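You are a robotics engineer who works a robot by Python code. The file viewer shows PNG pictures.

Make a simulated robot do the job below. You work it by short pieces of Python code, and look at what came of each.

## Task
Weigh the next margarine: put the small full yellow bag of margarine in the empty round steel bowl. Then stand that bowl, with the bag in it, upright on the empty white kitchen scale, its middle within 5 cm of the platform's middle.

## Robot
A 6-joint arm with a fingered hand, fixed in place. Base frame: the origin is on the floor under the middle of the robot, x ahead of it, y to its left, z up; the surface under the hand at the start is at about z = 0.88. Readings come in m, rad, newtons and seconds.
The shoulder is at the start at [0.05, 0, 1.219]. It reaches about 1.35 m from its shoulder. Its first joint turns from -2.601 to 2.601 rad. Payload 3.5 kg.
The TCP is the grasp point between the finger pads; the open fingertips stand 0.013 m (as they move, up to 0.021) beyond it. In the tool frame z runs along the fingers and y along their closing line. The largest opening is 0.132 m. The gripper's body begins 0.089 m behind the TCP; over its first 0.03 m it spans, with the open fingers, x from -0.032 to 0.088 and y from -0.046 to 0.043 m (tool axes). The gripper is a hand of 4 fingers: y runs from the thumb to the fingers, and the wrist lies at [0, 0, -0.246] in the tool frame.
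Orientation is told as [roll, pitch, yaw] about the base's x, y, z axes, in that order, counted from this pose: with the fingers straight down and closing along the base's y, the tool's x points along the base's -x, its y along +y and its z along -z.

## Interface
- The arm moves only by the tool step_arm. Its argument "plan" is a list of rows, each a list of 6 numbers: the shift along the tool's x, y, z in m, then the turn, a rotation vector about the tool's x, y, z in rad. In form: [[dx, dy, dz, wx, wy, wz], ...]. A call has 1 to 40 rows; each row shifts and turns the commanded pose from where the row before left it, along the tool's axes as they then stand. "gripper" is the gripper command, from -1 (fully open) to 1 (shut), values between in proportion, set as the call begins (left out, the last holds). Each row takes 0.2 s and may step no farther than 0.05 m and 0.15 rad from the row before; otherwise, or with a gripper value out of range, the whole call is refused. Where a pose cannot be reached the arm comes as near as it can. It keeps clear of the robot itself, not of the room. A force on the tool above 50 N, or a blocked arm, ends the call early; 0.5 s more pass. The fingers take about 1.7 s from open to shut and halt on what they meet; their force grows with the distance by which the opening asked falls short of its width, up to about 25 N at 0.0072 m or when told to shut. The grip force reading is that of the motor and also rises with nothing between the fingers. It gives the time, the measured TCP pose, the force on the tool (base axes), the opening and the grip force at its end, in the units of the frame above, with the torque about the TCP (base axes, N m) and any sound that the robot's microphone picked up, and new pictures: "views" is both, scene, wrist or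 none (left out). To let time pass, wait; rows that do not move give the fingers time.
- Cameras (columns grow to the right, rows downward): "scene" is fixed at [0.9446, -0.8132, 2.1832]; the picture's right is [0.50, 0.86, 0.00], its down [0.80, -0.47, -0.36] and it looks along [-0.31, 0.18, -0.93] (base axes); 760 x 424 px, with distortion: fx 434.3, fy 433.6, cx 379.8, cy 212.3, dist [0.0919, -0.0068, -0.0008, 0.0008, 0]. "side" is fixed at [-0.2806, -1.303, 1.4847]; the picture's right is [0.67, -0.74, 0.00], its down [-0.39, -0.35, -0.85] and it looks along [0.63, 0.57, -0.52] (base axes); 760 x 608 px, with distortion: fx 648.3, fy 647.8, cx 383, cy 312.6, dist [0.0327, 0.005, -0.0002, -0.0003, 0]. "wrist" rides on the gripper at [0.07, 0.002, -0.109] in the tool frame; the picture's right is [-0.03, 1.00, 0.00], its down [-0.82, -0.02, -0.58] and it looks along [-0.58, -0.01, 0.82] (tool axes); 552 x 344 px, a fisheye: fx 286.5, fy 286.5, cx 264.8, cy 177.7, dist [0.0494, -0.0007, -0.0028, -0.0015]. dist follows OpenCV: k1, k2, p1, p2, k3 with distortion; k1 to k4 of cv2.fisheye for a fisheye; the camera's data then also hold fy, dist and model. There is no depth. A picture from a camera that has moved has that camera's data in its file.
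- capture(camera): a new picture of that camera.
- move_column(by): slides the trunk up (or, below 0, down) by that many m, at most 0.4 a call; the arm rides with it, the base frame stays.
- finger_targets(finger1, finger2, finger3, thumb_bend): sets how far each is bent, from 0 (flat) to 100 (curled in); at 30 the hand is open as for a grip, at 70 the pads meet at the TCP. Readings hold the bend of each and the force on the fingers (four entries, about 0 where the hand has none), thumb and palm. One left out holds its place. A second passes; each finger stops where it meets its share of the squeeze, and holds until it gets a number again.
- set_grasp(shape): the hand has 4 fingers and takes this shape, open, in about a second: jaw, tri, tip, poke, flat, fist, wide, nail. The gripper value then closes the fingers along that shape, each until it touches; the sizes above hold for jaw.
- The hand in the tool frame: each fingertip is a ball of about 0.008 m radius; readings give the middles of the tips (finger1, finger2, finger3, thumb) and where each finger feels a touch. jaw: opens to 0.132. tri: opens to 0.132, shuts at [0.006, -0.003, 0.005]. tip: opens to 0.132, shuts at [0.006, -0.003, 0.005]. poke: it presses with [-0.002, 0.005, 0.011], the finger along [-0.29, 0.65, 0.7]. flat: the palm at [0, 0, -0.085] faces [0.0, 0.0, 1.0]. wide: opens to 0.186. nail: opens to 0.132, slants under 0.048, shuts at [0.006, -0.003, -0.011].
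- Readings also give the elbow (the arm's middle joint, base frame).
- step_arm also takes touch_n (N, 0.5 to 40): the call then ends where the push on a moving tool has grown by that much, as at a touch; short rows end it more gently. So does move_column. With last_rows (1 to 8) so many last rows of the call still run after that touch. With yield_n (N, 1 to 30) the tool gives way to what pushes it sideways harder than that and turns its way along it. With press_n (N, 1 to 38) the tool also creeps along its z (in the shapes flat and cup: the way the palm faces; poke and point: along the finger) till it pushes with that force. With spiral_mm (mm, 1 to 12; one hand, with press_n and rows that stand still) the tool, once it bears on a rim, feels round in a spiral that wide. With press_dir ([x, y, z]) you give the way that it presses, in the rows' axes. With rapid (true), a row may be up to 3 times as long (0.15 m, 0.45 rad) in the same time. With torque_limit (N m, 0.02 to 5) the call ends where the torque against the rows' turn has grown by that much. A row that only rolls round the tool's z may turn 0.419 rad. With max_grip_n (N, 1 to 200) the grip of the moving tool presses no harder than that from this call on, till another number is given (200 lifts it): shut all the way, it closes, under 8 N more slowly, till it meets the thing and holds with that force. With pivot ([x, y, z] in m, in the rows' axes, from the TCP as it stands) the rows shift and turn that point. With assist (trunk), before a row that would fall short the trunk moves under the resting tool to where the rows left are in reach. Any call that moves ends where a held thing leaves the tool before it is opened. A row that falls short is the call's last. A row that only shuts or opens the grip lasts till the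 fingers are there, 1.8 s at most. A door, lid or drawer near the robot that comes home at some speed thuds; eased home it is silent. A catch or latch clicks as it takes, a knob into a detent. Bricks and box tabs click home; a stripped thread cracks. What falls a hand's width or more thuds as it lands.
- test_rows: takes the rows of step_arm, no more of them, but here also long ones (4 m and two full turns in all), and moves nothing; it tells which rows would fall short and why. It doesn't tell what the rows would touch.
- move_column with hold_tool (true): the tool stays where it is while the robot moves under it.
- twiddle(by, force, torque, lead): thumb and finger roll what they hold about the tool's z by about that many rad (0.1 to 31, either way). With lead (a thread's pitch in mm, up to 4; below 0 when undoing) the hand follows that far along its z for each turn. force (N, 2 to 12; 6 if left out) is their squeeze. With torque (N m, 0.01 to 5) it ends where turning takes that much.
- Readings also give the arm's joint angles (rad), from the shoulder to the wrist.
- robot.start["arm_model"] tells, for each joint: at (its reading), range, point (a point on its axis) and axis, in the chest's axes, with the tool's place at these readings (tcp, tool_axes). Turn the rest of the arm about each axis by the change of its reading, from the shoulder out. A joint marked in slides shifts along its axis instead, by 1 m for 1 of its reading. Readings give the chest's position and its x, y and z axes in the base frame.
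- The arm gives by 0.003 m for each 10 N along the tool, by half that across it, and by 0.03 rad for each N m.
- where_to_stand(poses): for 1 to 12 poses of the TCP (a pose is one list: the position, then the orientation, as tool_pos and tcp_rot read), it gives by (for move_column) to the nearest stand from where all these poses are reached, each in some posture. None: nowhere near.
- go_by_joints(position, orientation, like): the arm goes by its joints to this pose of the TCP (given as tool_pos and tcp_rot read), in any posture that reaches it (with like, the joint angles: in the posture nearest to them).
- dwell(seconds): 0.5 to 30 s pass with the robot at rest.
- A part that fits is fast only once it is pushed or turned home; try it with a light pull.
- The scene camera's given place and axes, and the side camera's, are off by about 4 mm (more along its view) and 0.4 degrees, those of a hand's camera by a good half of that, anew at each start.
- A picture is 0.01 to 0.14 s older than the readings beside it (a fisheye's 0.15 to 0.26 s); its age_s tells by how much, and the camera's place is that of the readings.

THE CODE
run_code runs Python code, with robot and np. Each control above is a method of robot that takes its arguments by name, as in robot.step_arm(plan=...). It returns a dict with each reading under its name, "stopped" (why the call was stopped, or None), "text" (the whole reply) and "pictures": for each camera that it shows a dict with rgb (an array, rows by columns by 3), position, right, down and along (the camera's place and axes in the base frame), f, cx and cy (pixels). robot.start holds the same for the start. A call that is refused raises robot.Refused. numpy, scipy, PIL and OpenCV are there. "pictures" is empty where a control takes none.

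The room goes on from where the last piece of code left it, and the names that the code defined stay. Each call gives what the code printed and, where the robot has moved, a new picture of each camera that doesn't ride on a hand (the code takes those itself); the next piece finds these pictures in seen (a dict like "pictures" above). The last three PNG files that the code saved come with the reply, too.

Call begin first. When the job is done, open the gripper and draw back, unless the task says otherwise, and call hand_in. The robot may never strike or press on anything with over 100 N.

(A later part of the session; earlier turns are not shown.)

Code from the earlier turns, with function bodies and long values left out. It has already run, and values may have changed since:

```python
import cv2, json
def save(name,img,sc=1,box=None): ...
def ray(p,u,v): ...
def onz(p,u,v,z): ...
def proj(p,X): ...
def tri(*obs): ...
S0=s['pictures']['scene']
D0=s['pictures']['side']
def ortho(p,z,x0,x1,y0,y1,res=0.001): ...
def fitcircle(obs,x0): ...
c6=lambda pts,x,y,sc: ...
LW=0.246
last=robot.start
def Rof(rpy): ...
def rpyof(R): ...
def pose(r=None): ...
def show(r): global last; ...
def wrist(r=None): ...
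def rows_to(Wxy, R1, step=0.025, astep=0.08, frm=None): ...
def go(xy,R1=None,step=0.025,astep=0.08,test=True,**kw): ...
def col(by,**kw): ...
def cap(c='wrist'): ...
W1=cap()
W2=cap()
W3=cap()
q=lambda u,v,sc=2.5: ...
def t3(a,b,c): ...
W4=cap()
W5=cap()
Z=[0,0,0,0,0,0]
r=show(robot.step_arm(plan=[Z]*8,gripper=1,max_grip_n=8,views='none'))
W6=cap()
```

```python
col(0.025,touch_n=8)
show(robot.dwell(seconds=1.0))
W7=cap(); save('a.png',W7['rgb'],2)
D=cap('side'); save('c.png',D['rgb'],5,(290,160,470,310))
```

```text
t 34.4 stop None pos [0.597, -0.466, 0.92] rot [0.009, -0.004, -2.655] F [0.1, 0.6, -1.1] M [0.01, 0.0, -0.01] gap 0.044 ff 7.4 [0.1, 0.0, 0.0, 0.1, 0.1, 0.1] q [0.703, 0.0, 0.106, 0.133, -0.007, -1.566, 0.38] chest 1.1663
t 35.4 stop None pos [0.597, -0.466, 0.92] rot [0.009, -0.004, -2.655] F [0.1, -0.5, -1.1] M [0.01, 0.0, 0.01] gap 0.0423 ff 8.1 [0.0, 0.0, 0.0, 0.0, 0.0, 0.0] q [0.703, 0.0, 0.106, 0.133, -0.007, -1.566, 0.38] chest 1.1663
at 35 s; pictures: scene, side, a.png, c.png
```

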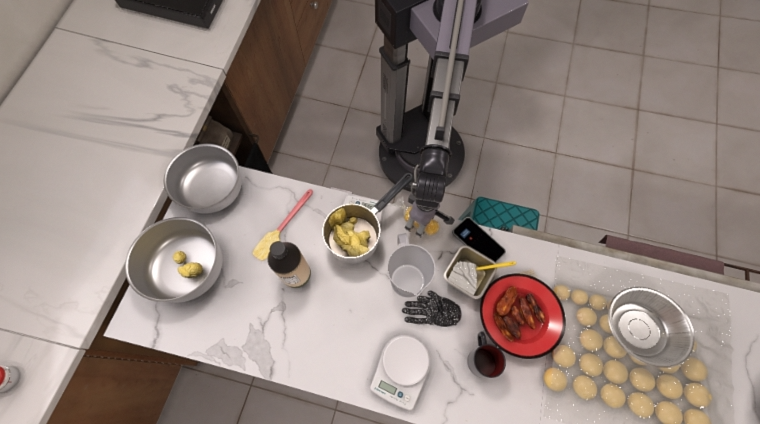

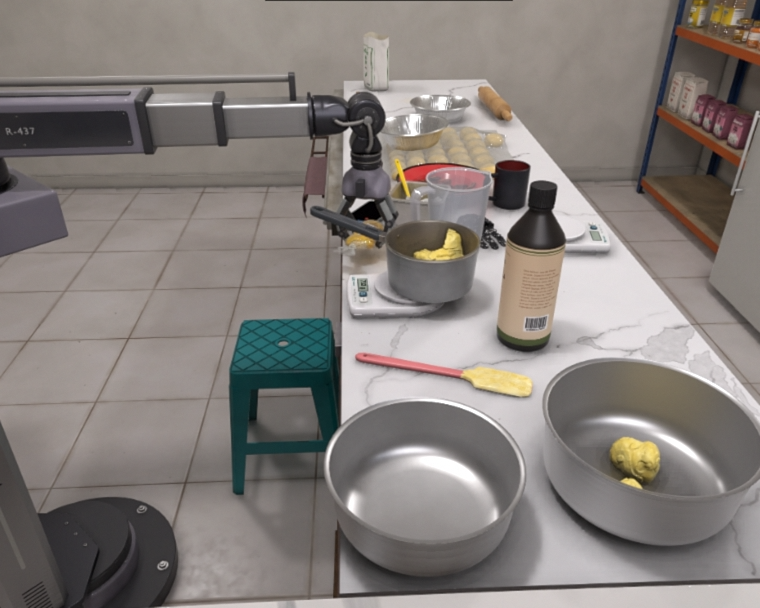

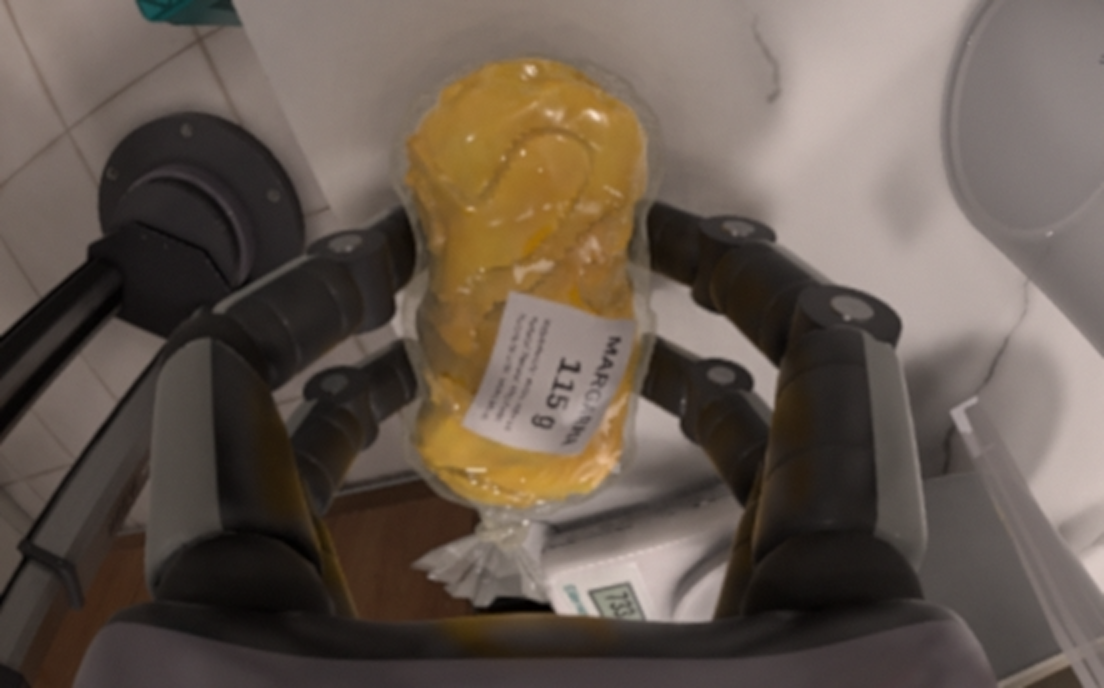

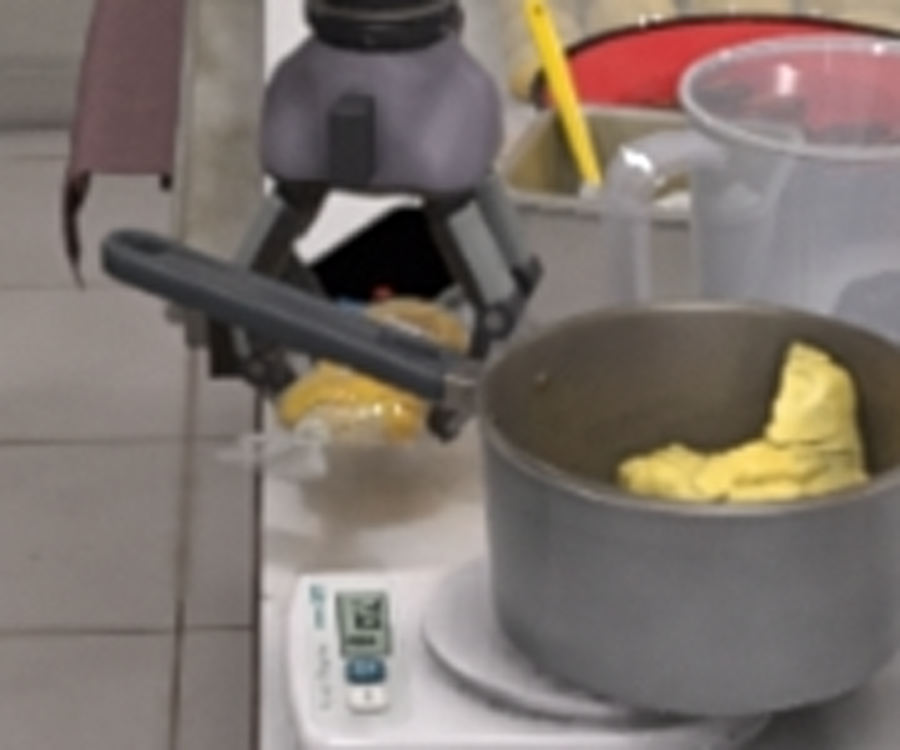

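```python
r=show(robot.step_arm(plan=[[0.009,0,0,0,0,0]]*3,gripper=0.45,max_grip_n=5.5,views='none'))
col(0.137)
W7=cap(); save('a.png',W7['rgb'],2)
D=cap('side'); save('c.png',D['rgb'],4,(280,90,500,290))
```

```text
t 36.5 stop None pos [0.6205, -0.453, 0.921] rot [0.009, -0.005, -2.655] F [0.0, 0.5, -1.8] M [0.02, -0.02, 0.01] gap 0.0419 ff 5.5 [0.0, 0.0, 0.0, 0.1, 0.1, 0.0] q [0.668, 0.0, 0.112, 0.136, -0.009, -1.566, 0.415] chest 1.1663
t 38.6 stop None pos [0.6199, -0.4525, 1.0578] rot [0.009, -0.004, -2.655] F [0.4, 0.8, -1.5] M [0.02, 0.01, 0.0] gap 0.0419 ff 5.6 [0.0, 0.1, 0.0, 0.0, 0.1, 0.0] q [0.668, 0.0, 0.11, 0.136, -0.007, -1.566, 0.414] chest 1.3045
at 39 s; pictures: scene, side, a.png, c.png
```

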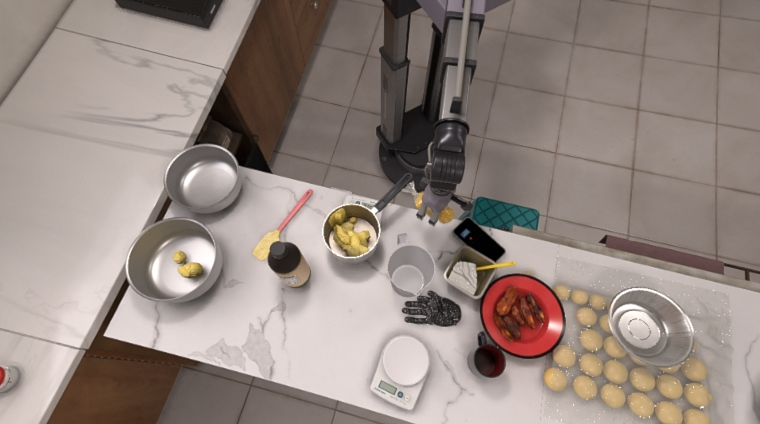

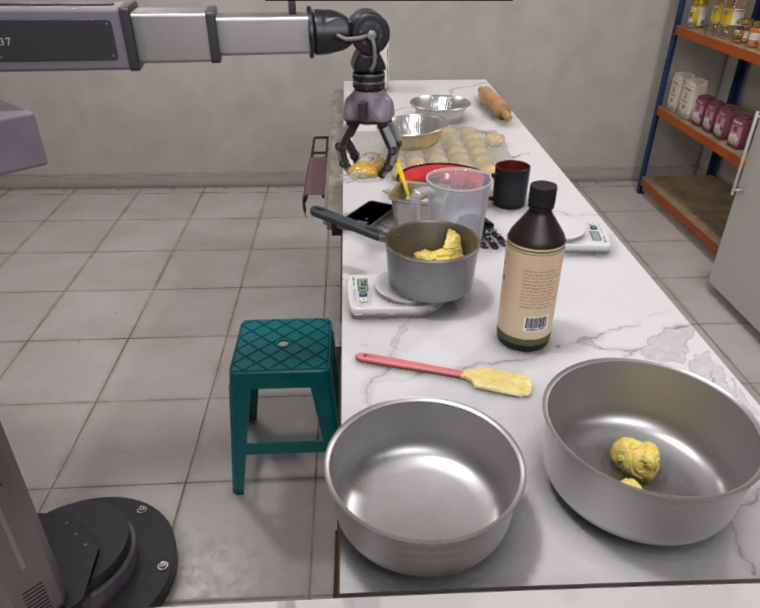

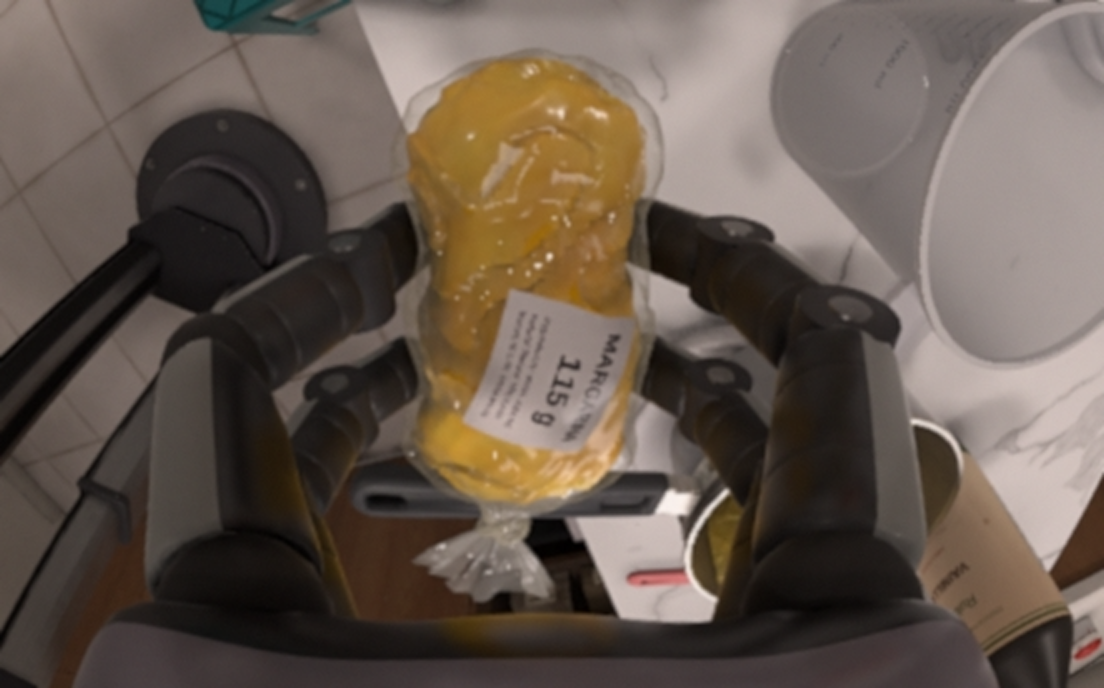

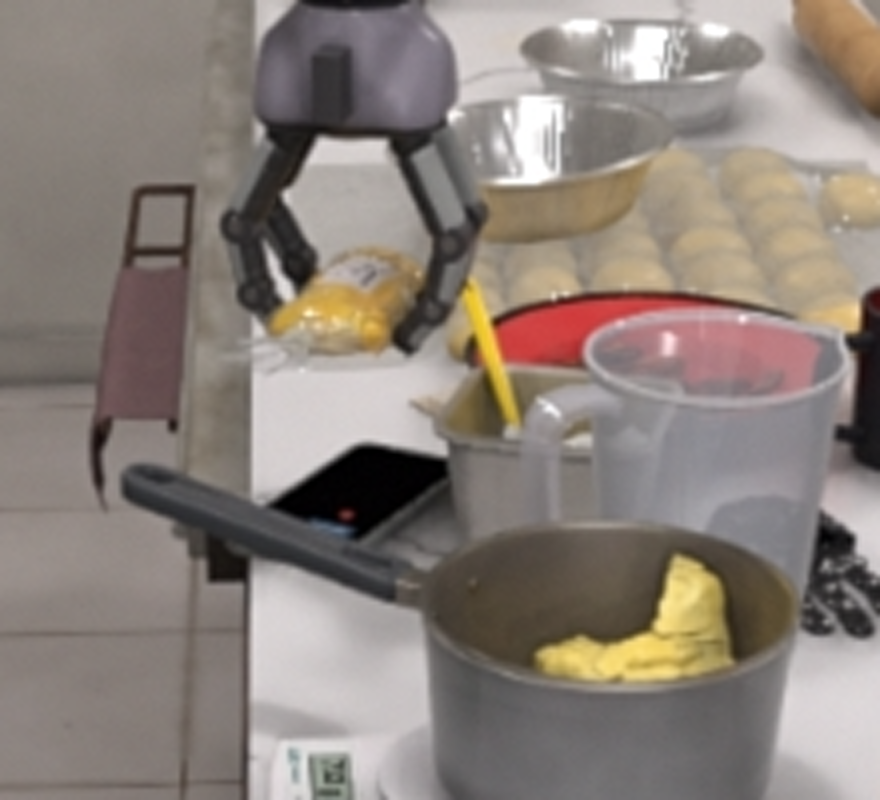

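```python
go((0.38,-0.70),Rof([0,0,np.radians(-163)]),step=0.018,views='none')
go((0.16,-0.97),Rof([0,0,np.radians(-174)]),step=0.018,views='none')
show(robot.dwell(seconds=0.5))
W8=cap(); save('a.png',W8['rgb'],2.5)
```

```text
t 43.1 stop None pos [0.3814, -0.7025, 1.0572] rot [0.0, -0.003, -2.843] F [-0.4, -0.9, -1.7] M [-0.03, -0.03, 0.02] gap 0.0419 ff 5.8 [0.0, 0.0, 0.0, 0.1, 0.0, 0.0] q [1.129, 0.0, 0.136, 0.161, -0.003, -1.571, 0.143] chest 1.3045
t 47.6 stop None pos [0.1598, -0.9674, 1.058] rot [-0.003, 0.007, -3.033] F [-0.8, 0.3, -1.3] M [-0.03, 0.03, 0.02] gap 0.0419 ff 5.1 [0.0, 0.1, 0.1, 0.0, 0.0, 0.0] q [1.459, 0.0, 0.237, 0.258, 0.005, -1.574, 0.002] chest 1.3045
t 48.1 stop None pos [0.16, -0.9675, 1.0579] rot [-0.002, 0.005, -3.041] F [-0.2, -0.5, -1.2] M [0.01, 0.0, -0.03] gap 0.0419 ff 5.8 [0.0, 0.1, 0.1, 0.1, 0.0, 0.0] q [1.459, 0.0, 0.237, 0.258, 0.005, -1.574, 0.01] chest 1.3045
at 48 s; pictures: scene, side, a.png
```

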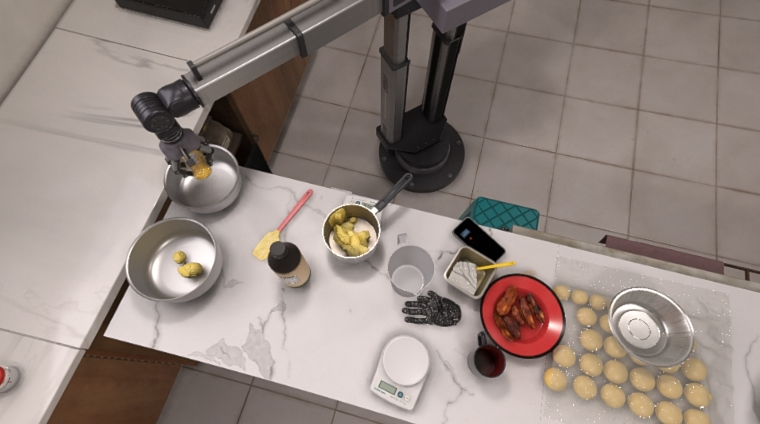

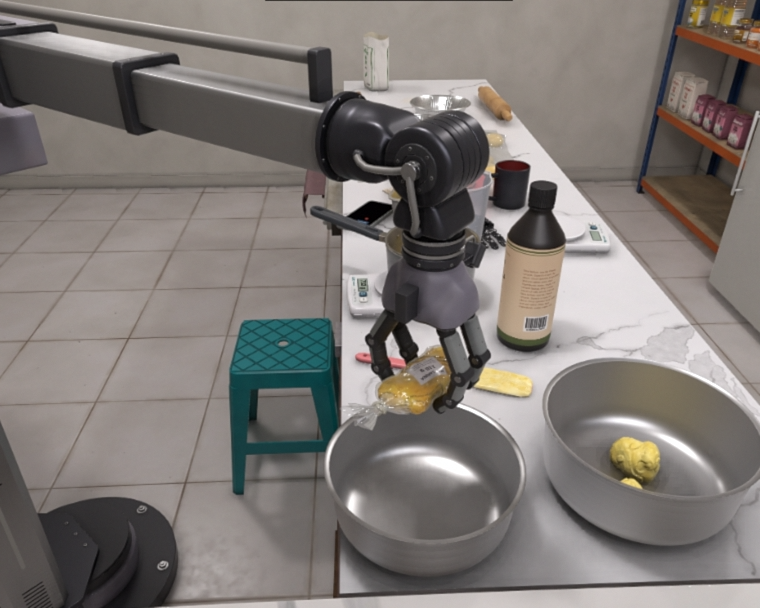

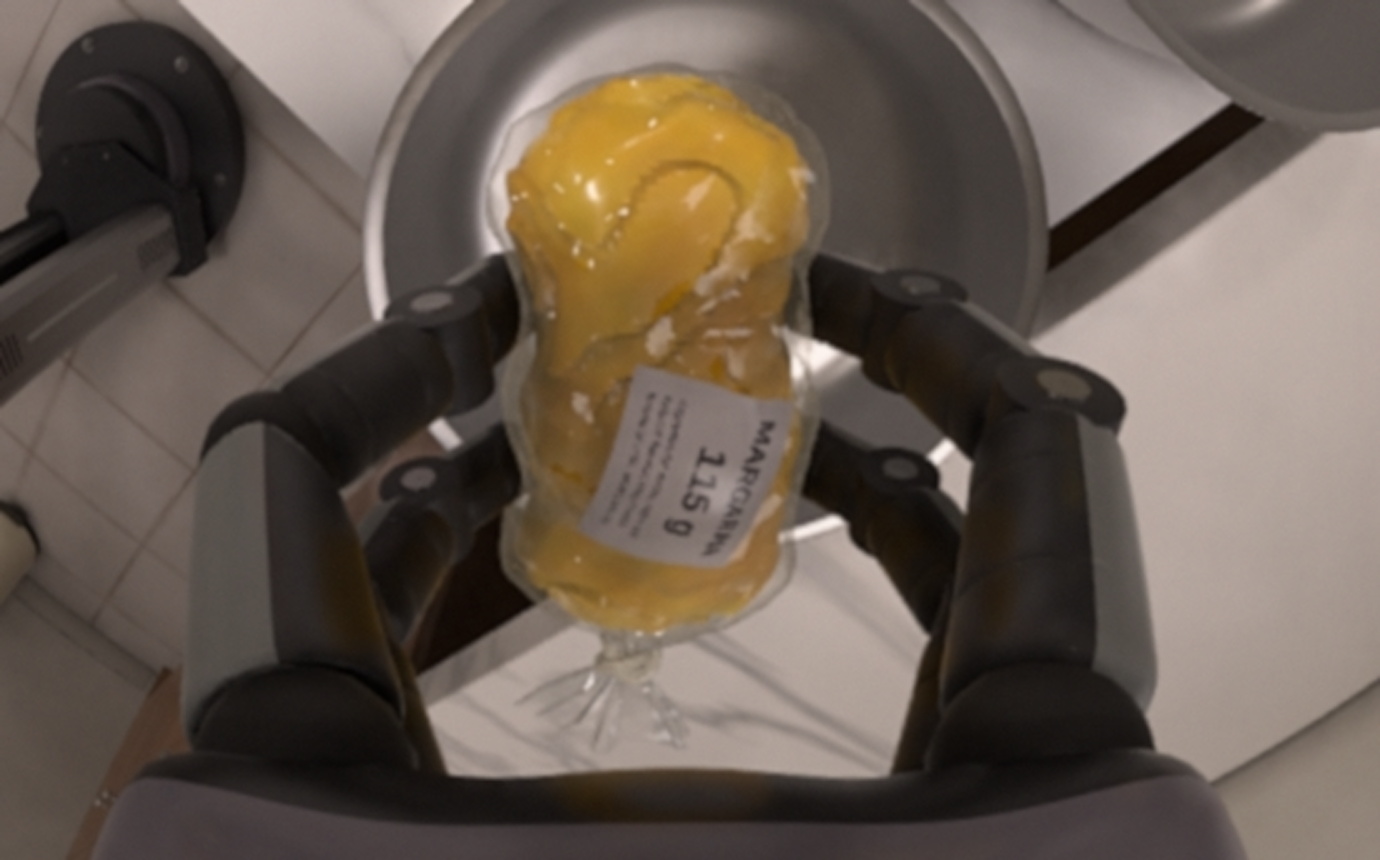

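```python
wp=[q(*a) for a in [(364,240),(385,130),(440,45),(1047,240),(1025,130),(950,5),(445,455),(950,455),(820,532)]]
sp=c6([(590,82),(325,300),(775,250),(700,115),(420,135),(370,410),(500,475),(700,420)],110,130,6)
dp=c6([(650,930),(1052,945),(850,797),(850,1090),(720,830),(980,830)],0,0,2)
print(fitcircle([(W8,wp),(D0,dp)],[0.15,-0.98,0.95,0.11]))
print(fitcircle([(W8,wp),(S0,sp)],[0.15,-0.98,0.95,0.11]))
print(fitcircle([(W8,wp),(D0,dp),(S0,sp)],[0.15,-0.98,0.95,0.11]))
col(-0.10)
W9=cap(); save('a.png',W9['rgb'],2.5)
```

```text
(array([ 0.1444, -0.9836,  0.9643,  0.1096]), np.float64(0.004295587876143606))
(array([ 0.1428, -0.9846,  0.9535,  0.1134]), np.float64(0.005568905437016658))
(array([ 0.1467, -0.9831,  0.9607,  0.1114]), np.float64(0.007463275843265144))
t 49.8 stop None pos [0.161, -0.9683, 0.9579] rot [-0.002, 0.005, -3.041] F [0.5, 0.8, -0.4] M [-0.04, 0.0, 0.02] gap 0.0419 ff 5.3 [0.0, 0.1, 0.0, 0.1, 0.0, 0.0] q [1.459, 0.0, 0.237, 0.258, 0.005, -1.574, 0.012] chest 1.2034
at 50 s; pictures: scene, side, a.png
```

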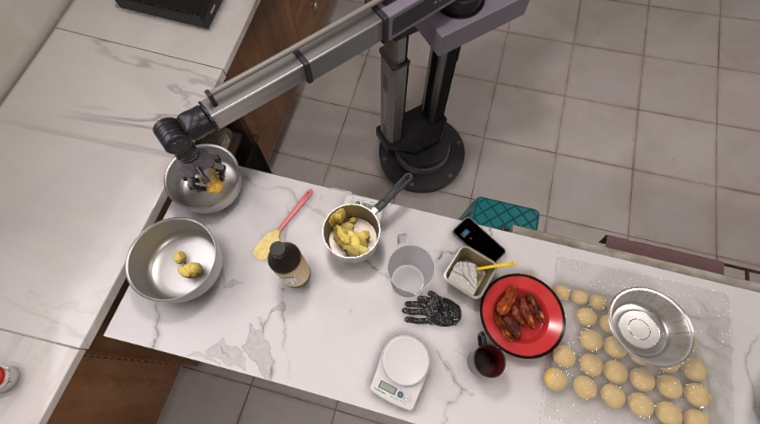

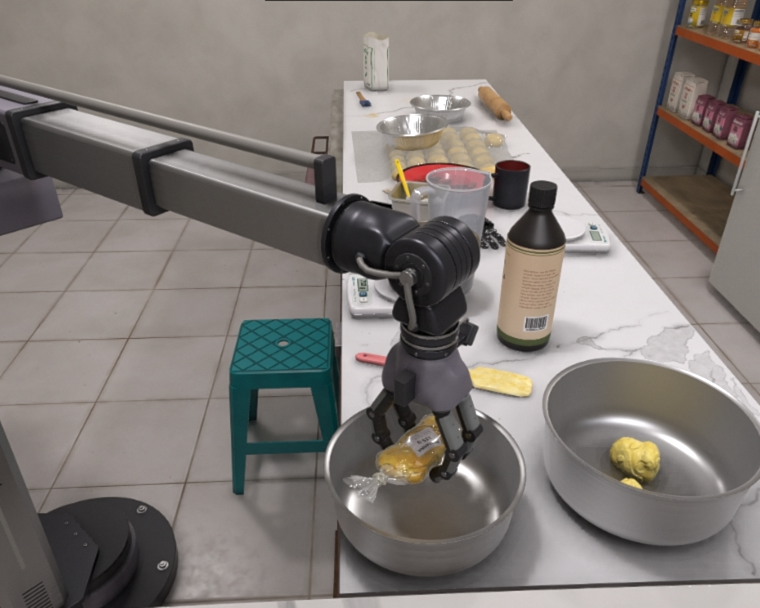

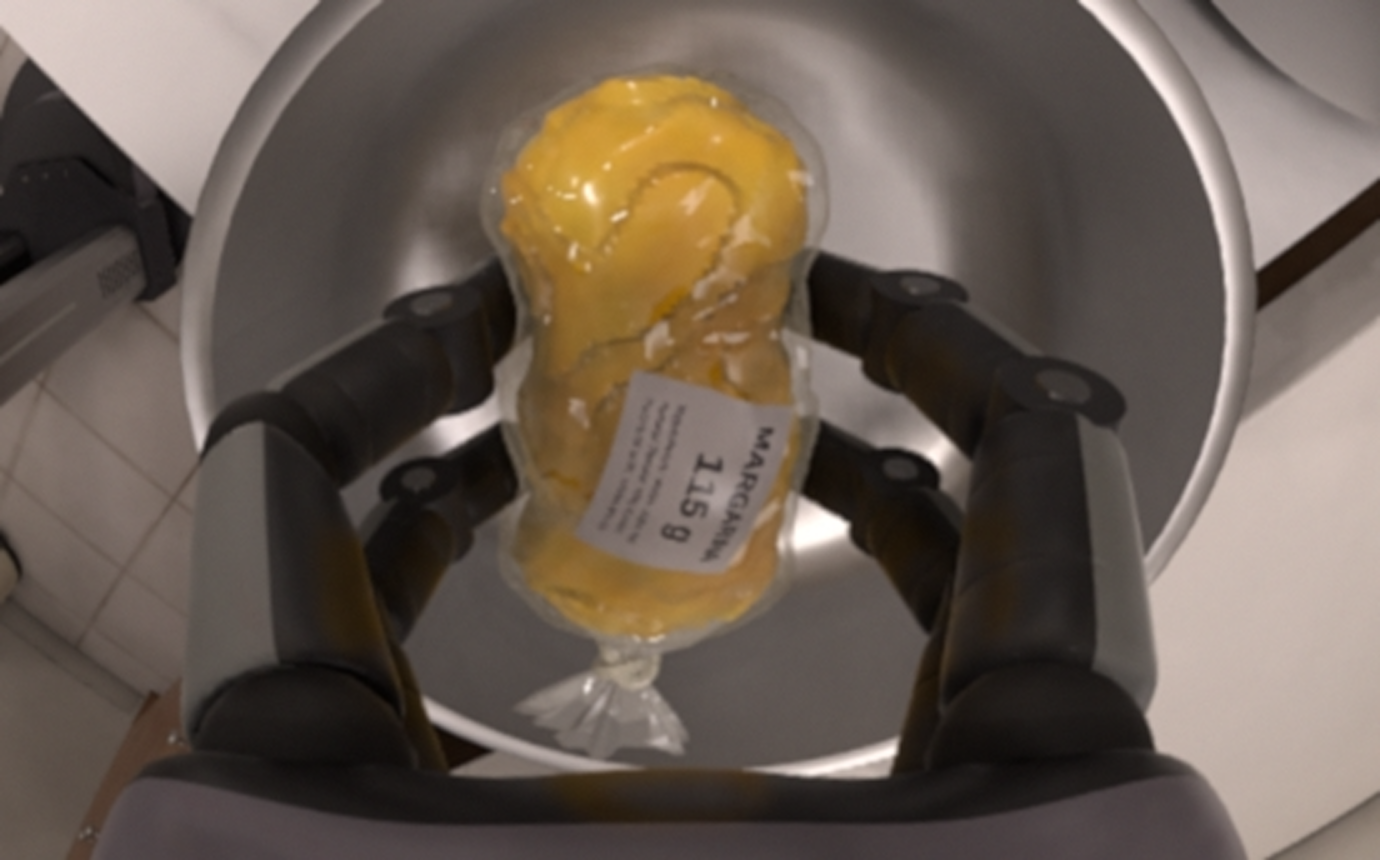

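```python
go((0.155,-0.974),views='none')
show(robot.dwell(seconds=0.5))
col(-0.060,touch_n=2.5)
show(robot.dwell(seconds=0.5))
W10=cap(); save('a.png',W10['rgb'],2)
```

```text
t 50.3 stop None pos [0.1549, -0.9736, 0.9574] rot [-0.002, 0.005, -3.041] F [0.0, 0.5, -0.5] M [-0.01, 0.01, 0.01] gap 0.0419 ff 5.7 [0.1, 0.0, 0.1, 0.0, 0.0, 0.0] q [1.466, 0.0, 0.239, 0.262, 0.005, -1.574, 0.003] chest 1.2035
t 50.8 stop None pos [0.1549, -0.9734, 0.9574] rot [-0.002, 0.005, -3.041] F [0.5, -0.6, -0.9] M [-0.02, 0.01, -0.01] gap 0.0419 ff 5.4 [0.0, 0.0, 0.1, 0.0, 0.1, 0.1] q [1.466, 0.0, 0.239, 0.262, 0.005, -1.574, 0.005] chest 1.2034
t 55.3 stop the force on the tool changed by as much as was asked; the commanded pose is now the measured one pos [0.1538, -0.9727, 0.8991] rot [-0.002, 0.004, -3.041] F [-0.2, -0.3, 2.1] M [-0.04, 0.03, 0.04] gap 0.0416 ff 5.3 [0.1, 1.0, 0.4, 0.0, 0.1, 0.1] q [1.464, 0.0, 0.239, 0.26, 0.003, -1.574, 0.005] chest 1.1451
t 55.8 stop None pos [0.1538, -0.9727, 0.8991] rot [-0.002, 0.004, -3.041] F [0.0, -0.1, 3.5] M [-0.01, 0.03, -0.01] gap 0.0417 ff 5.8 [0.2, 1.0, 0.6, 0.0, 0.1, 0.0] q [1.464, 0.0, 0.239, 0.26, 0.003, -1.574, 0.005] chest 1.1451
at 56 s; pictures: scene, side, a.png
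```

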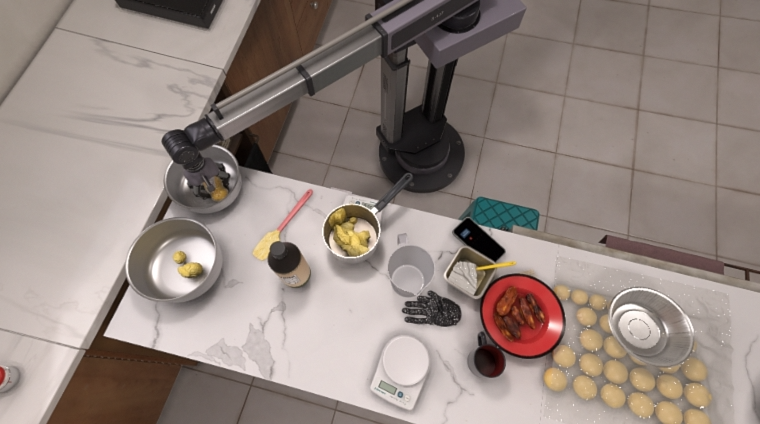

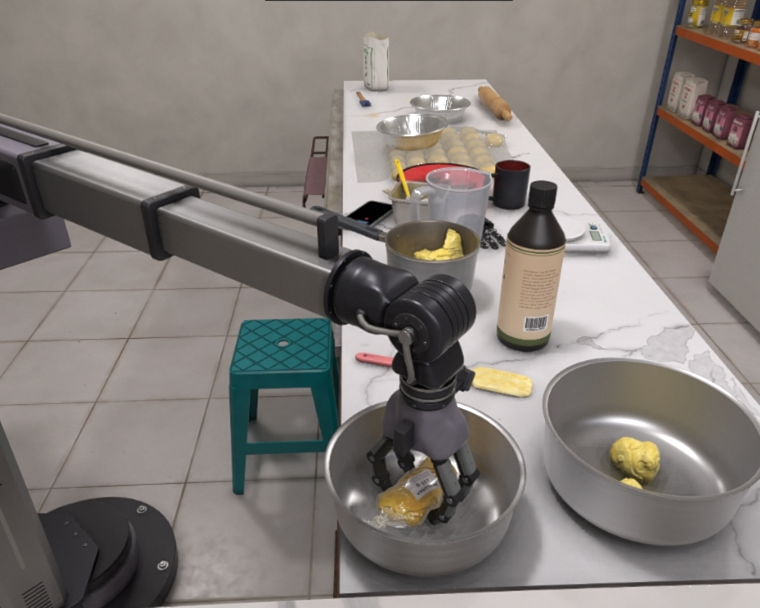

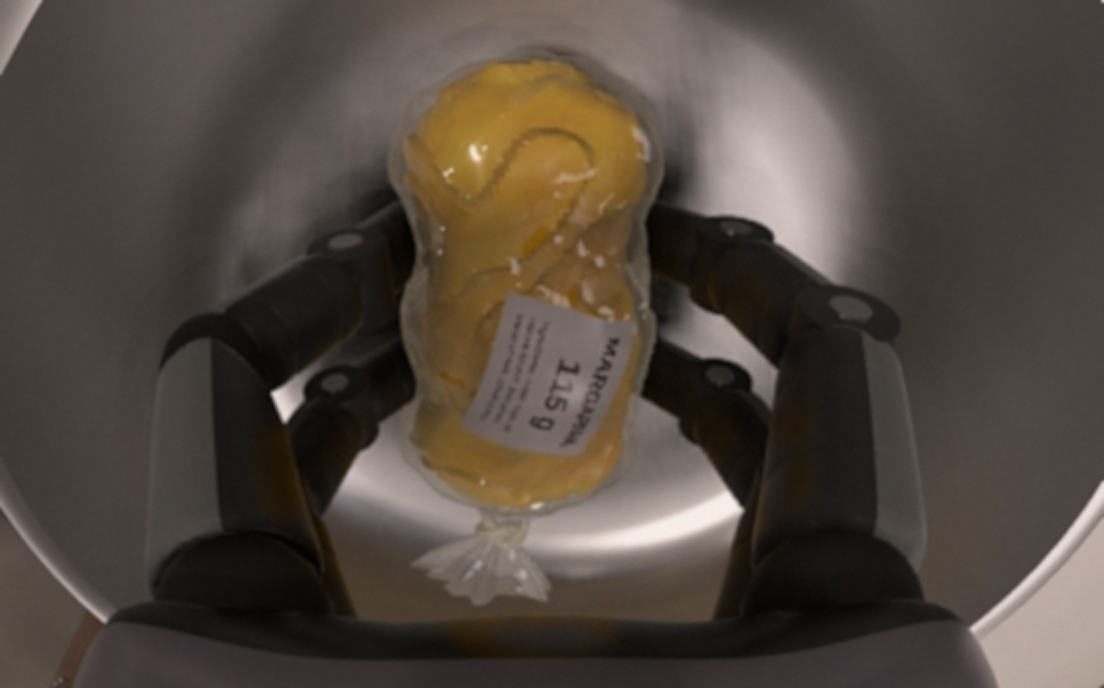

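```python
col(0.0025)
show(robot.step_arm(plan=[Z]*6,gripper=-0.3,views='none'))
col(0.03,touch_n=3)
W10=cap(); save('a.png',W10['rgb'],2)
col(0.125)
W11=cap(); save('b.png',W11['rgb'],2.5)
```

```text
t 56.4 stop None pos [0.1532, -0.973, 0.9016] rot [-0.002, 0.005, -3.041] F [0.7, -0.6, 0.0] M [0.0, -0.01, 0.05] gap 0.0417 ff 5.2 [0.0, 0.0, 0.0, 0.0, 0.1, 0.0] q [1.464, 0.0, 0.239, 0.26, 0.005, -1.574, 0.005] chest 1.1477
t 58.4 stop None pos [0.1532, -0.9731, 0.9014] rot [-0.002, 0.005, -3.041] F [-0.4, 0.6, -0.5] M [0.0, -0.03, 0.0] gap 0.0847 ff 0.2 [0.0, 0.0, 0.1, 0.0, 0.0, 0.1] q [1.464, 0.0, 0.239, 0.26, 0.005, -1.574, 0.005] chest 1.1476
t 60.7 stop None pos [0.1547, -0.974, 0.9318] rot [-0.002, 0.005, -3.041] F [0.3, 0.4, 0.2] M [0.02, 0.02, 0.03] gap 0.0847 ff 0.1 [0.0, 0.0, 0.0, 0.0, 0.1, 0.1] q [1.464, 0.0, 0.239, 0.26, 0.005, -1.574, 0.005] chest 1.1773
t 62.7 stop None pos [0.1549, -0.9738, 1.057] rot [-0.002, 0.005, -3.041] F [-0.2, 0.0, 0.3] M [0.0, 0.03, -0.02] gap 0.0847 ff 0.1 [0.1, 0.0, 0.0, 0.0, 0.0, 0.1] q [1.464, 0.0, 0.239, 0.26, 0.005, -1.574, 0.005] chest 1.3034
at 63 s; pictures: scene, side, a.png, b.png
```

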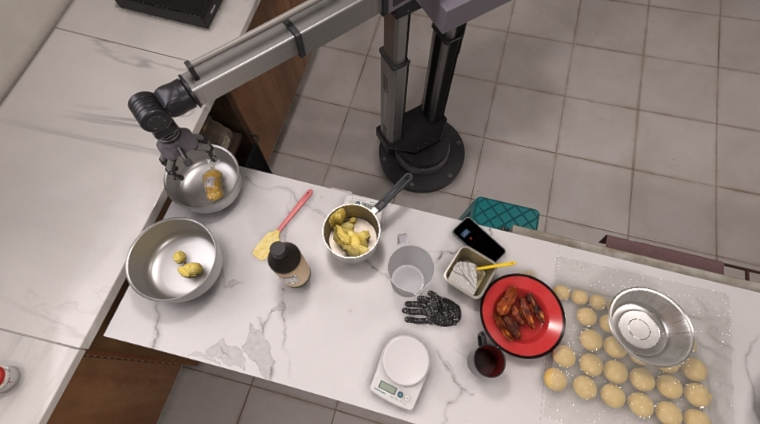

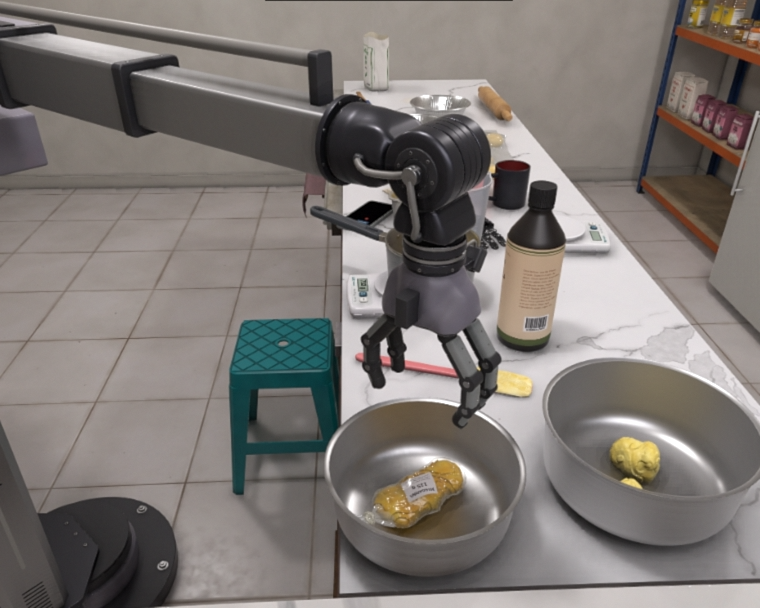

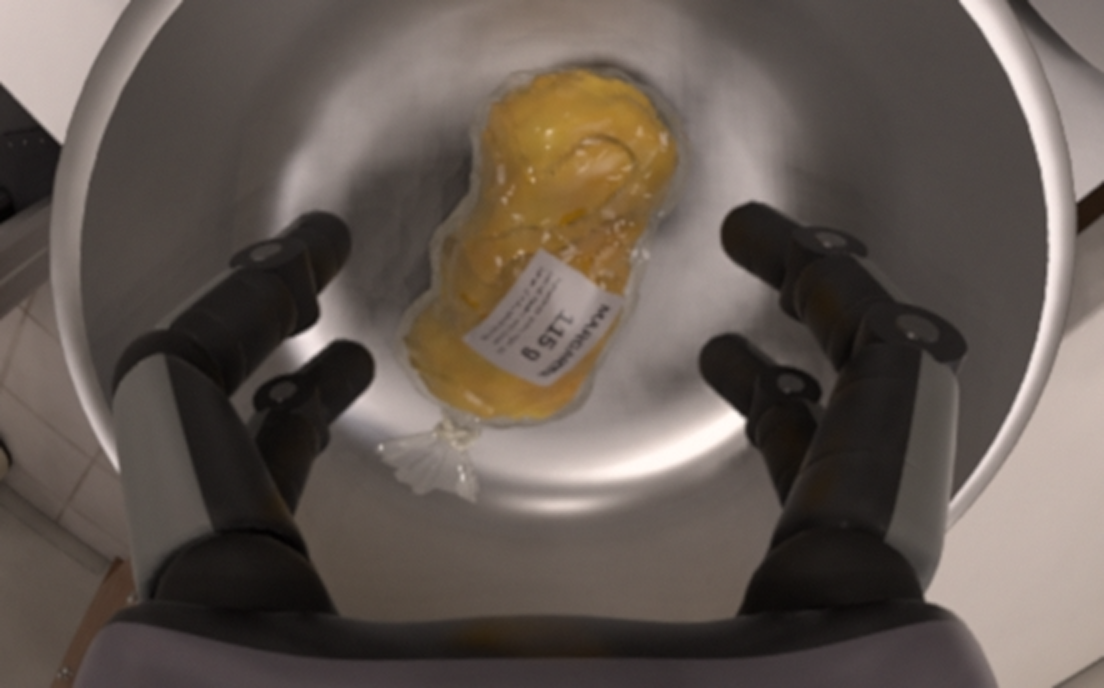

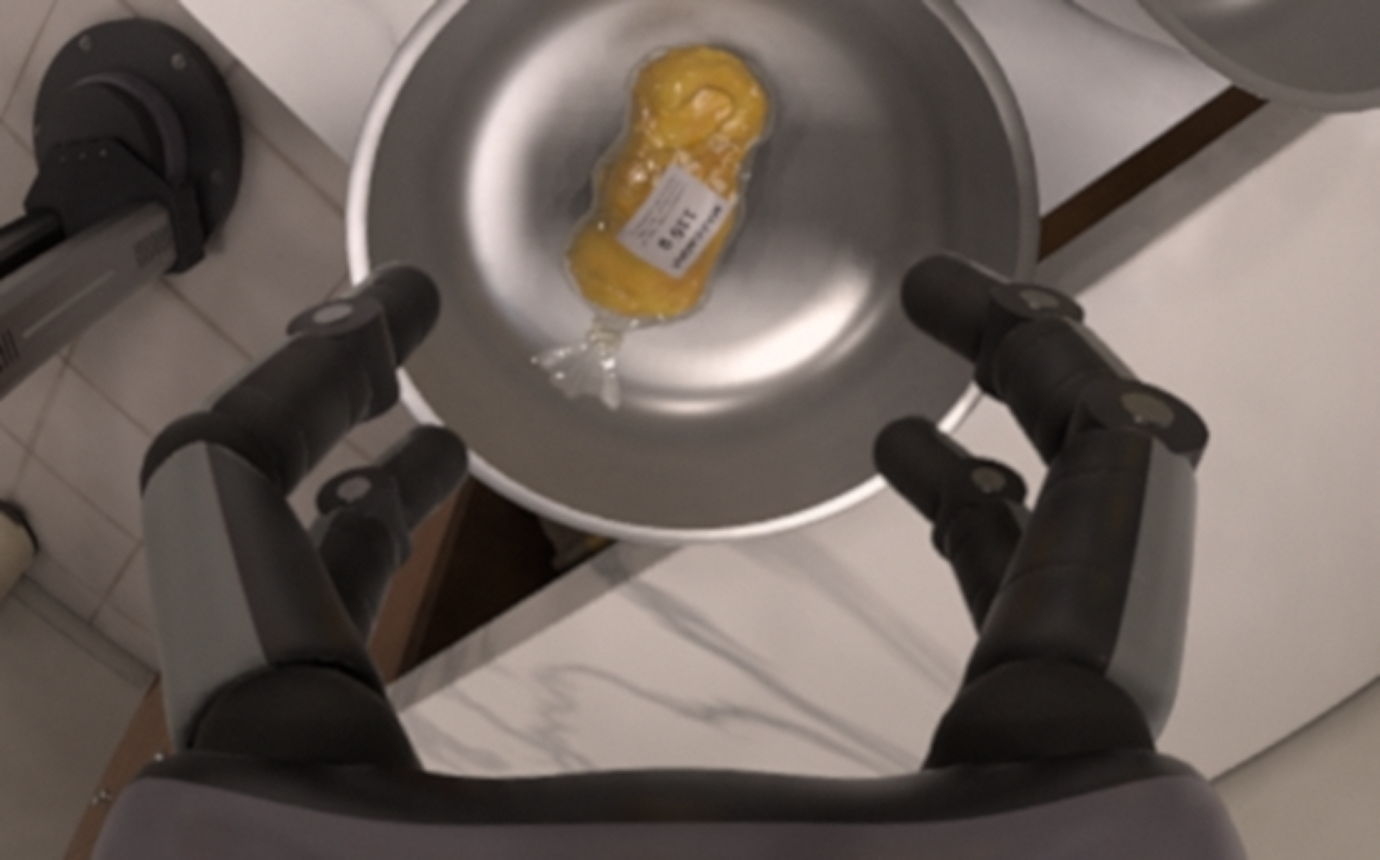

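```python
go((0.155,-0.974),Rof([0,0,np.radians(-143)]),views='none')
ims=[]
def snap(tag):
    r=robot.dwell(seconds=0.5); print(tag,r['bend'],r['fingertips'],r['finger_gap'],r['finger forces'])
    D=cap('side'); im=cv2.resize(D['rgb'][260:440,350:520],None,fx=3,fy=3,interpolation=cv2.INTER_CUBIC); cv2.putText(im,tag,(5,25),0,0.8,(255,0,0),2); ims.append(im)
robot.step_arm(plan=[Z]*8,gripper=0.95,views='none'); snap('shut')
robot.finger_targets(finger1=50,finger2=50,finger3=15,thumb_bend=15); snap('50/15')
robot.finger_targets(finger1=80,finger2=80,finger3=0,thumb_bend=0); snap('80/0')
robot.finger_targets(finger1=90,finger2=90,finger3=30,thumb_bend=30); snap('90/30')
robot.finger_targets(finger1=100,finger2=100,finger3=45,thumb_bend=45); snap('100/45')
robot.finger_targets(finger1=100,finger2=100,finger3=60,thumb_bend=60); snap('100/60')
save('a.png',np.vstack([np.hstack(ims[:3]),np.hstack(ims[3:])]))
```

```text
t 64.3 stop None pos [0.1544, -0.974, 1.0565] rot [-0.004, 0.006, -2.501] F [0.1, 0.0, 0.7] M [-0.01, 0.01, 0.0] gap 0.0847 ff 0.0 [0.0, 0.0, 0.1, 0.1, 0.0, 0.0] q [1.464, 0.0, 0.241, 0.262, 0.003, -1.576, -0.536] chest 1.3034
shut [69.0, 69.0, 69.0, 70.0] [[0.0181, 0.0097, 0.0049], [-0.0182, 0.0089, 0.0047], [-0.0177, -0.0094, 0.0052], [0.0185, -0.0092, 0.0056]] 0.0017 [0.1, 0.0, 0.1, 0.1, 0.0, 0.1]
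50/15 [64.0, 64.0, 55.0, 59.0] [[0.0181, 0.0176, 0.0049], [-0.0176, 0.0194, 0.0045], [-0.018, -0.0306, 0.0106], [0.0184, -0.0398, 0.0099]] 0.0431 [0.1, 0.0, 0.0, 0.0, 0.0, 0.1]
80/0 [75.0, 75.0, 41.0, 36.0] [[0.0184, 0.0001, -0.003], [-0.0184, 0.0011, -0.0033], [-0.0175, -0.0549, 0.0098], [0.0182, -0.0763, 0.0025]] 0.0616 [0.1, 0.1, 0.0, 0.1, 0.0, 0.1]
90/30 [84.0, 84.0, 31.0, 31.0] [[0.0175, -0.0145, -0.0137], [-0.018, -0.0151, -0.0136], [-0.0178, -0.073, 0.006], [0.0194, -0.0739, 0.0051]] 0.0475 [0.1, 0.1, 0.1, 0.1, 0.0, 0.1]
100/45 [91.0, 91.0, 33.0, 25.0] [[0.0178, -0.0221, -0.0247], [-0.0179, -0.0226, -0.0242], [-0.0175, -0.0685, 0.0057], [0.0188, -0.0767, 0.0029]] 0.0466 [0.0, 0.1, 0.0, 0.1, 0.0, 0.0]
100/60 [94.0, 94.0, 46.0, 28.0] [[0.0188, -0.0231, -0.0327], [-0.0181, -0.0229, -0.0324], [-0.0174, -0.0462, 0.0093], [0.019, -0.0553, 0.0121]] 0.0389 [0.0, 0.1, 0.0, 0.1, 0.1, 0.0]
at 78 s; pictures: scene, side, a.png
```

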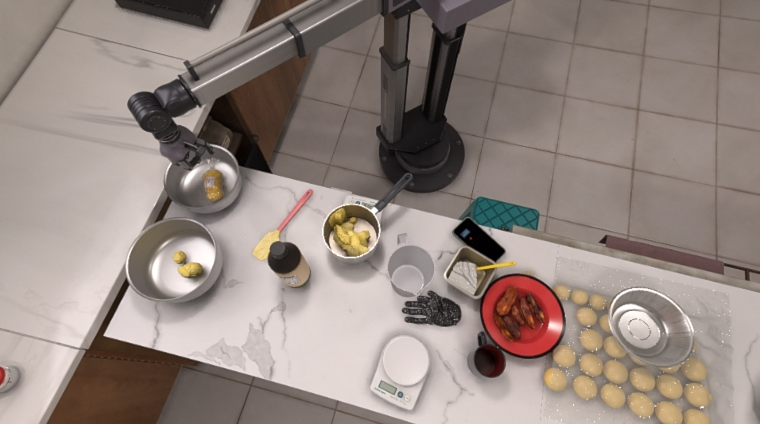

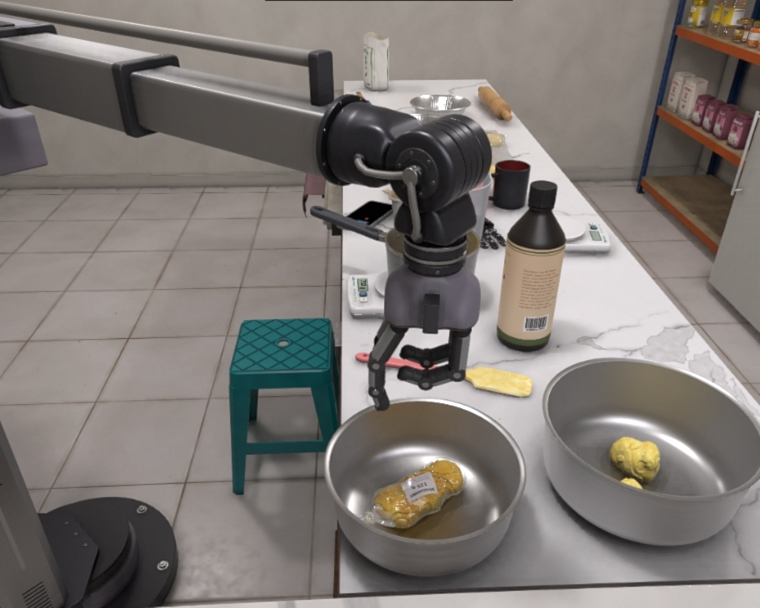

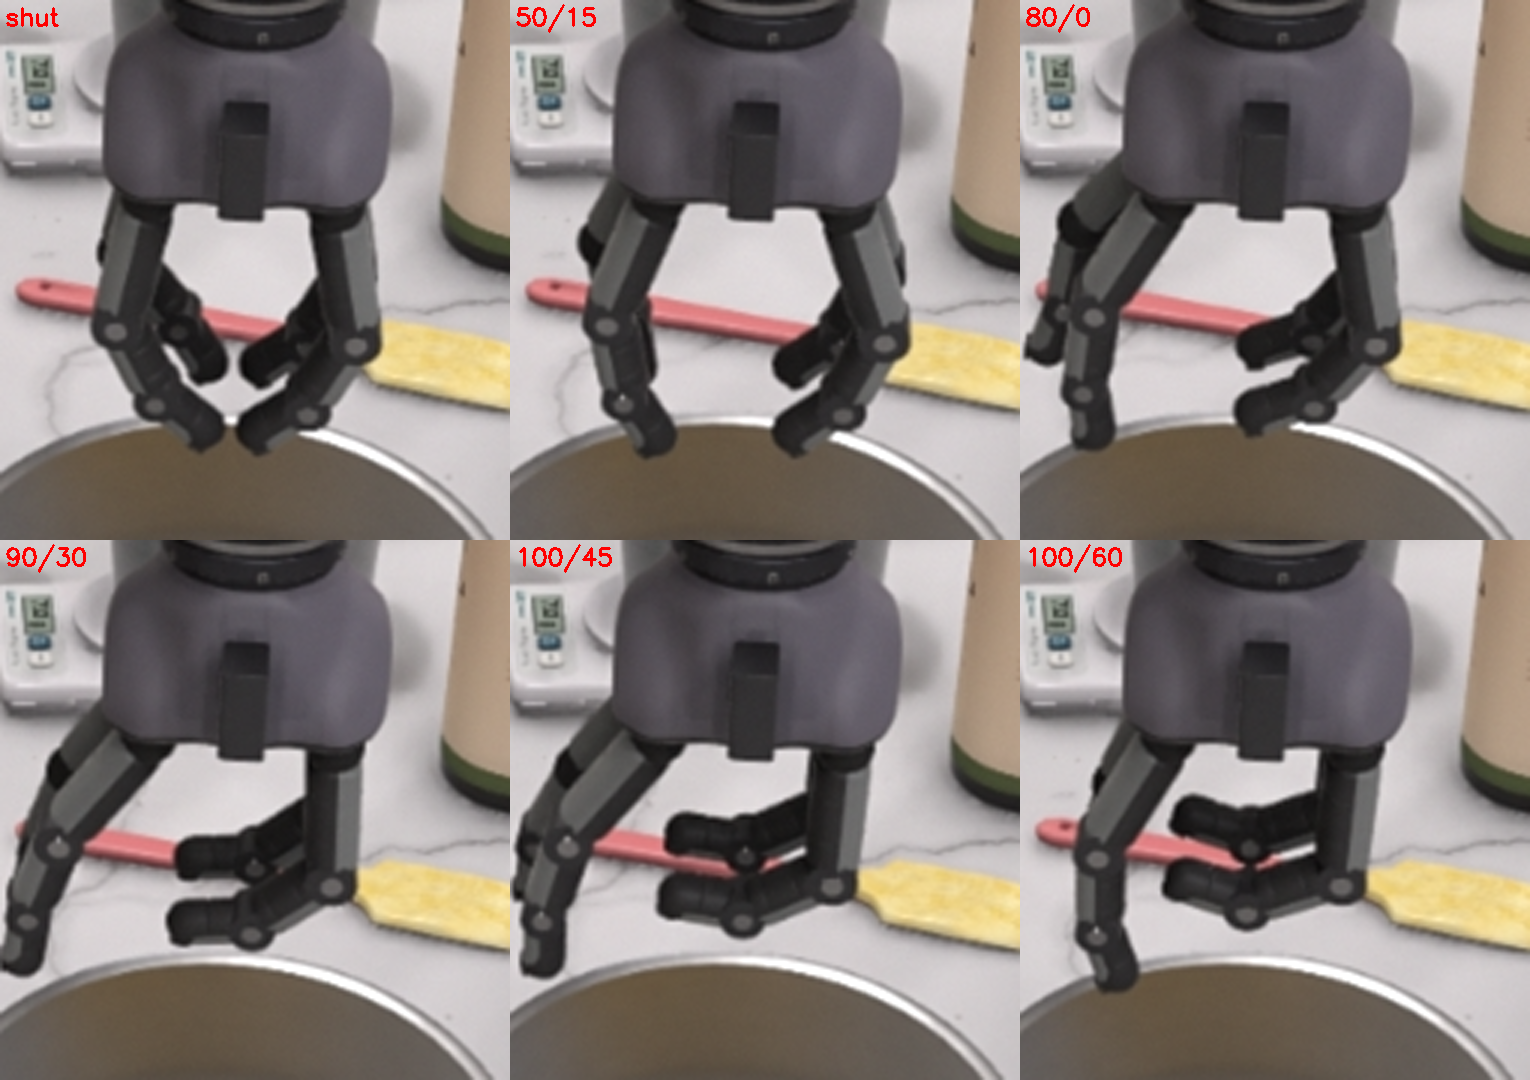

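```python
w11=[q(*a) for a in [(346,220),(372,110),(435,5),(1040,220),(1015,110),(950,2),(420,435),(560,522),(700,544),(830,517),(960,425)]]
w9=[q(*a) for a in [(181,330),(215,180),(310,12),(1257,300),(1225,160),(1135,2),(1200,520),(500,757),(860,768)]]
w10=[q(*a,sc=2) for a in [(49,270),(70,120),(130,3),(1077,220),(1055,100),(1005,2),(1000,470),(100,455)]]
print(fitcircle([(W11,w11),(W9,w9),(W10,w10)],[0.15,-0.98,0.95,0.11]))
print(fitcircle([(W11,w11),(W9,w9),(W10,w10),(D0,dp)],[0.15,-0.98,0.95,0.11]))
show(robot.set_grasp(shape='jaw'))
show(robot.step_arm(plan=[Z]*8,gripper=0.25,max_grip_n=200,views='none'))
def Rgrip(phi,lean):
    # phi: side of the bowl that is gripped; the hand leans outward by lean; tool y points to the bowl's middle
    o=np.array([np.cos(phi),np.sin(phi),0]);u=np.array([0,0,1.])
    z=-(np.cos(lean)*u+np.sin(lean)*o); y=-np.cos(lean)*o+np.sin(lean)*u
    return np.stack([np.cross(y,z),y,z],1)
rad=np.radians
print(Rgrip(rad(96),rad(35)))
print(robot.test_rows(plan=rows_to((0.12,-0.74),Rgrip(rad(96),rad(35))))['text'])
for phi in (205,210,215):
    Rg=Rgrip(rad(phi),rad(35)); P=np.array([0.927+0.105*np.cos(rad(phi)),-0.72+0.105*np.sin(rad(phi)),0.965])
    print(phi,P,P-LW*Rg[:,2],robot.where_to_stand(poses=[list(map(float,P))+list(map(float,rpyof(Rg)))])['text'])
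```

```text
(array([ 0.143 , -0.9845,  0.9642,  0.1087]), np.float64(0.0022566902612768808))
(array([ 0.1432, -0.9841,  0.9643,  0.1091]), np.float64(0.00580769494043))
t 79.3 stop None pos [0.1544, -0.974, 1.0565] rot [-0.004, 0.005, -2.501] F [-0.6, 0.1, 0.2] M [-0.01, 0.03, -0.02] gap 0.1266 ff 0.0 [0.1, 0.0, 0.0, 0.0, 0.1, 0.0] q [1.464, 0.0, 0.241, 0.262, 0.003, -1.576, -0.536] chest 1.3034
t 83.1 stop None pos [0.1544, -0.974, 1.0565] rot [-0.004, 0.005, -2.501] F [0.4, -0.1, 0.3] M [0.04, -0.02, 0.01] gap 0.0484 ff 0.0 [0.1, 0.1, 0.1, 0.0, 0.0, 0.0] q [1.464, 0.0, 0.241, 0.262, 0.003, -1.576, -0.536] chest 1.3034
[[ 0.9945  0.0856  0.06  ]
 [ 0.1045 -0.8147 -0.5704]
 [ 0.      0.5736 -0.8192]]
every row is in reach
fingertips at the last pose, as now bent (base frame): [[0.156, -0.907, 1.115], [0.12, -0.912, 1.115], [0.114, -0.858, 1.077], [0.151, -0.855, 1.078]]
205 [ 0.8318 -0.7644  0.965 ] [ 0.704  -0.824   1.1665] by: None
210 [ 0.8361 -0.7725  0.965 ] [ 0.7139 -0.843   1.1665] by: None
215 [ 0.841  -0.7802  0.965 ] [ 0.7254 -0.8612  1.1665] by: None
at 83 s; pictures: scene, side
```

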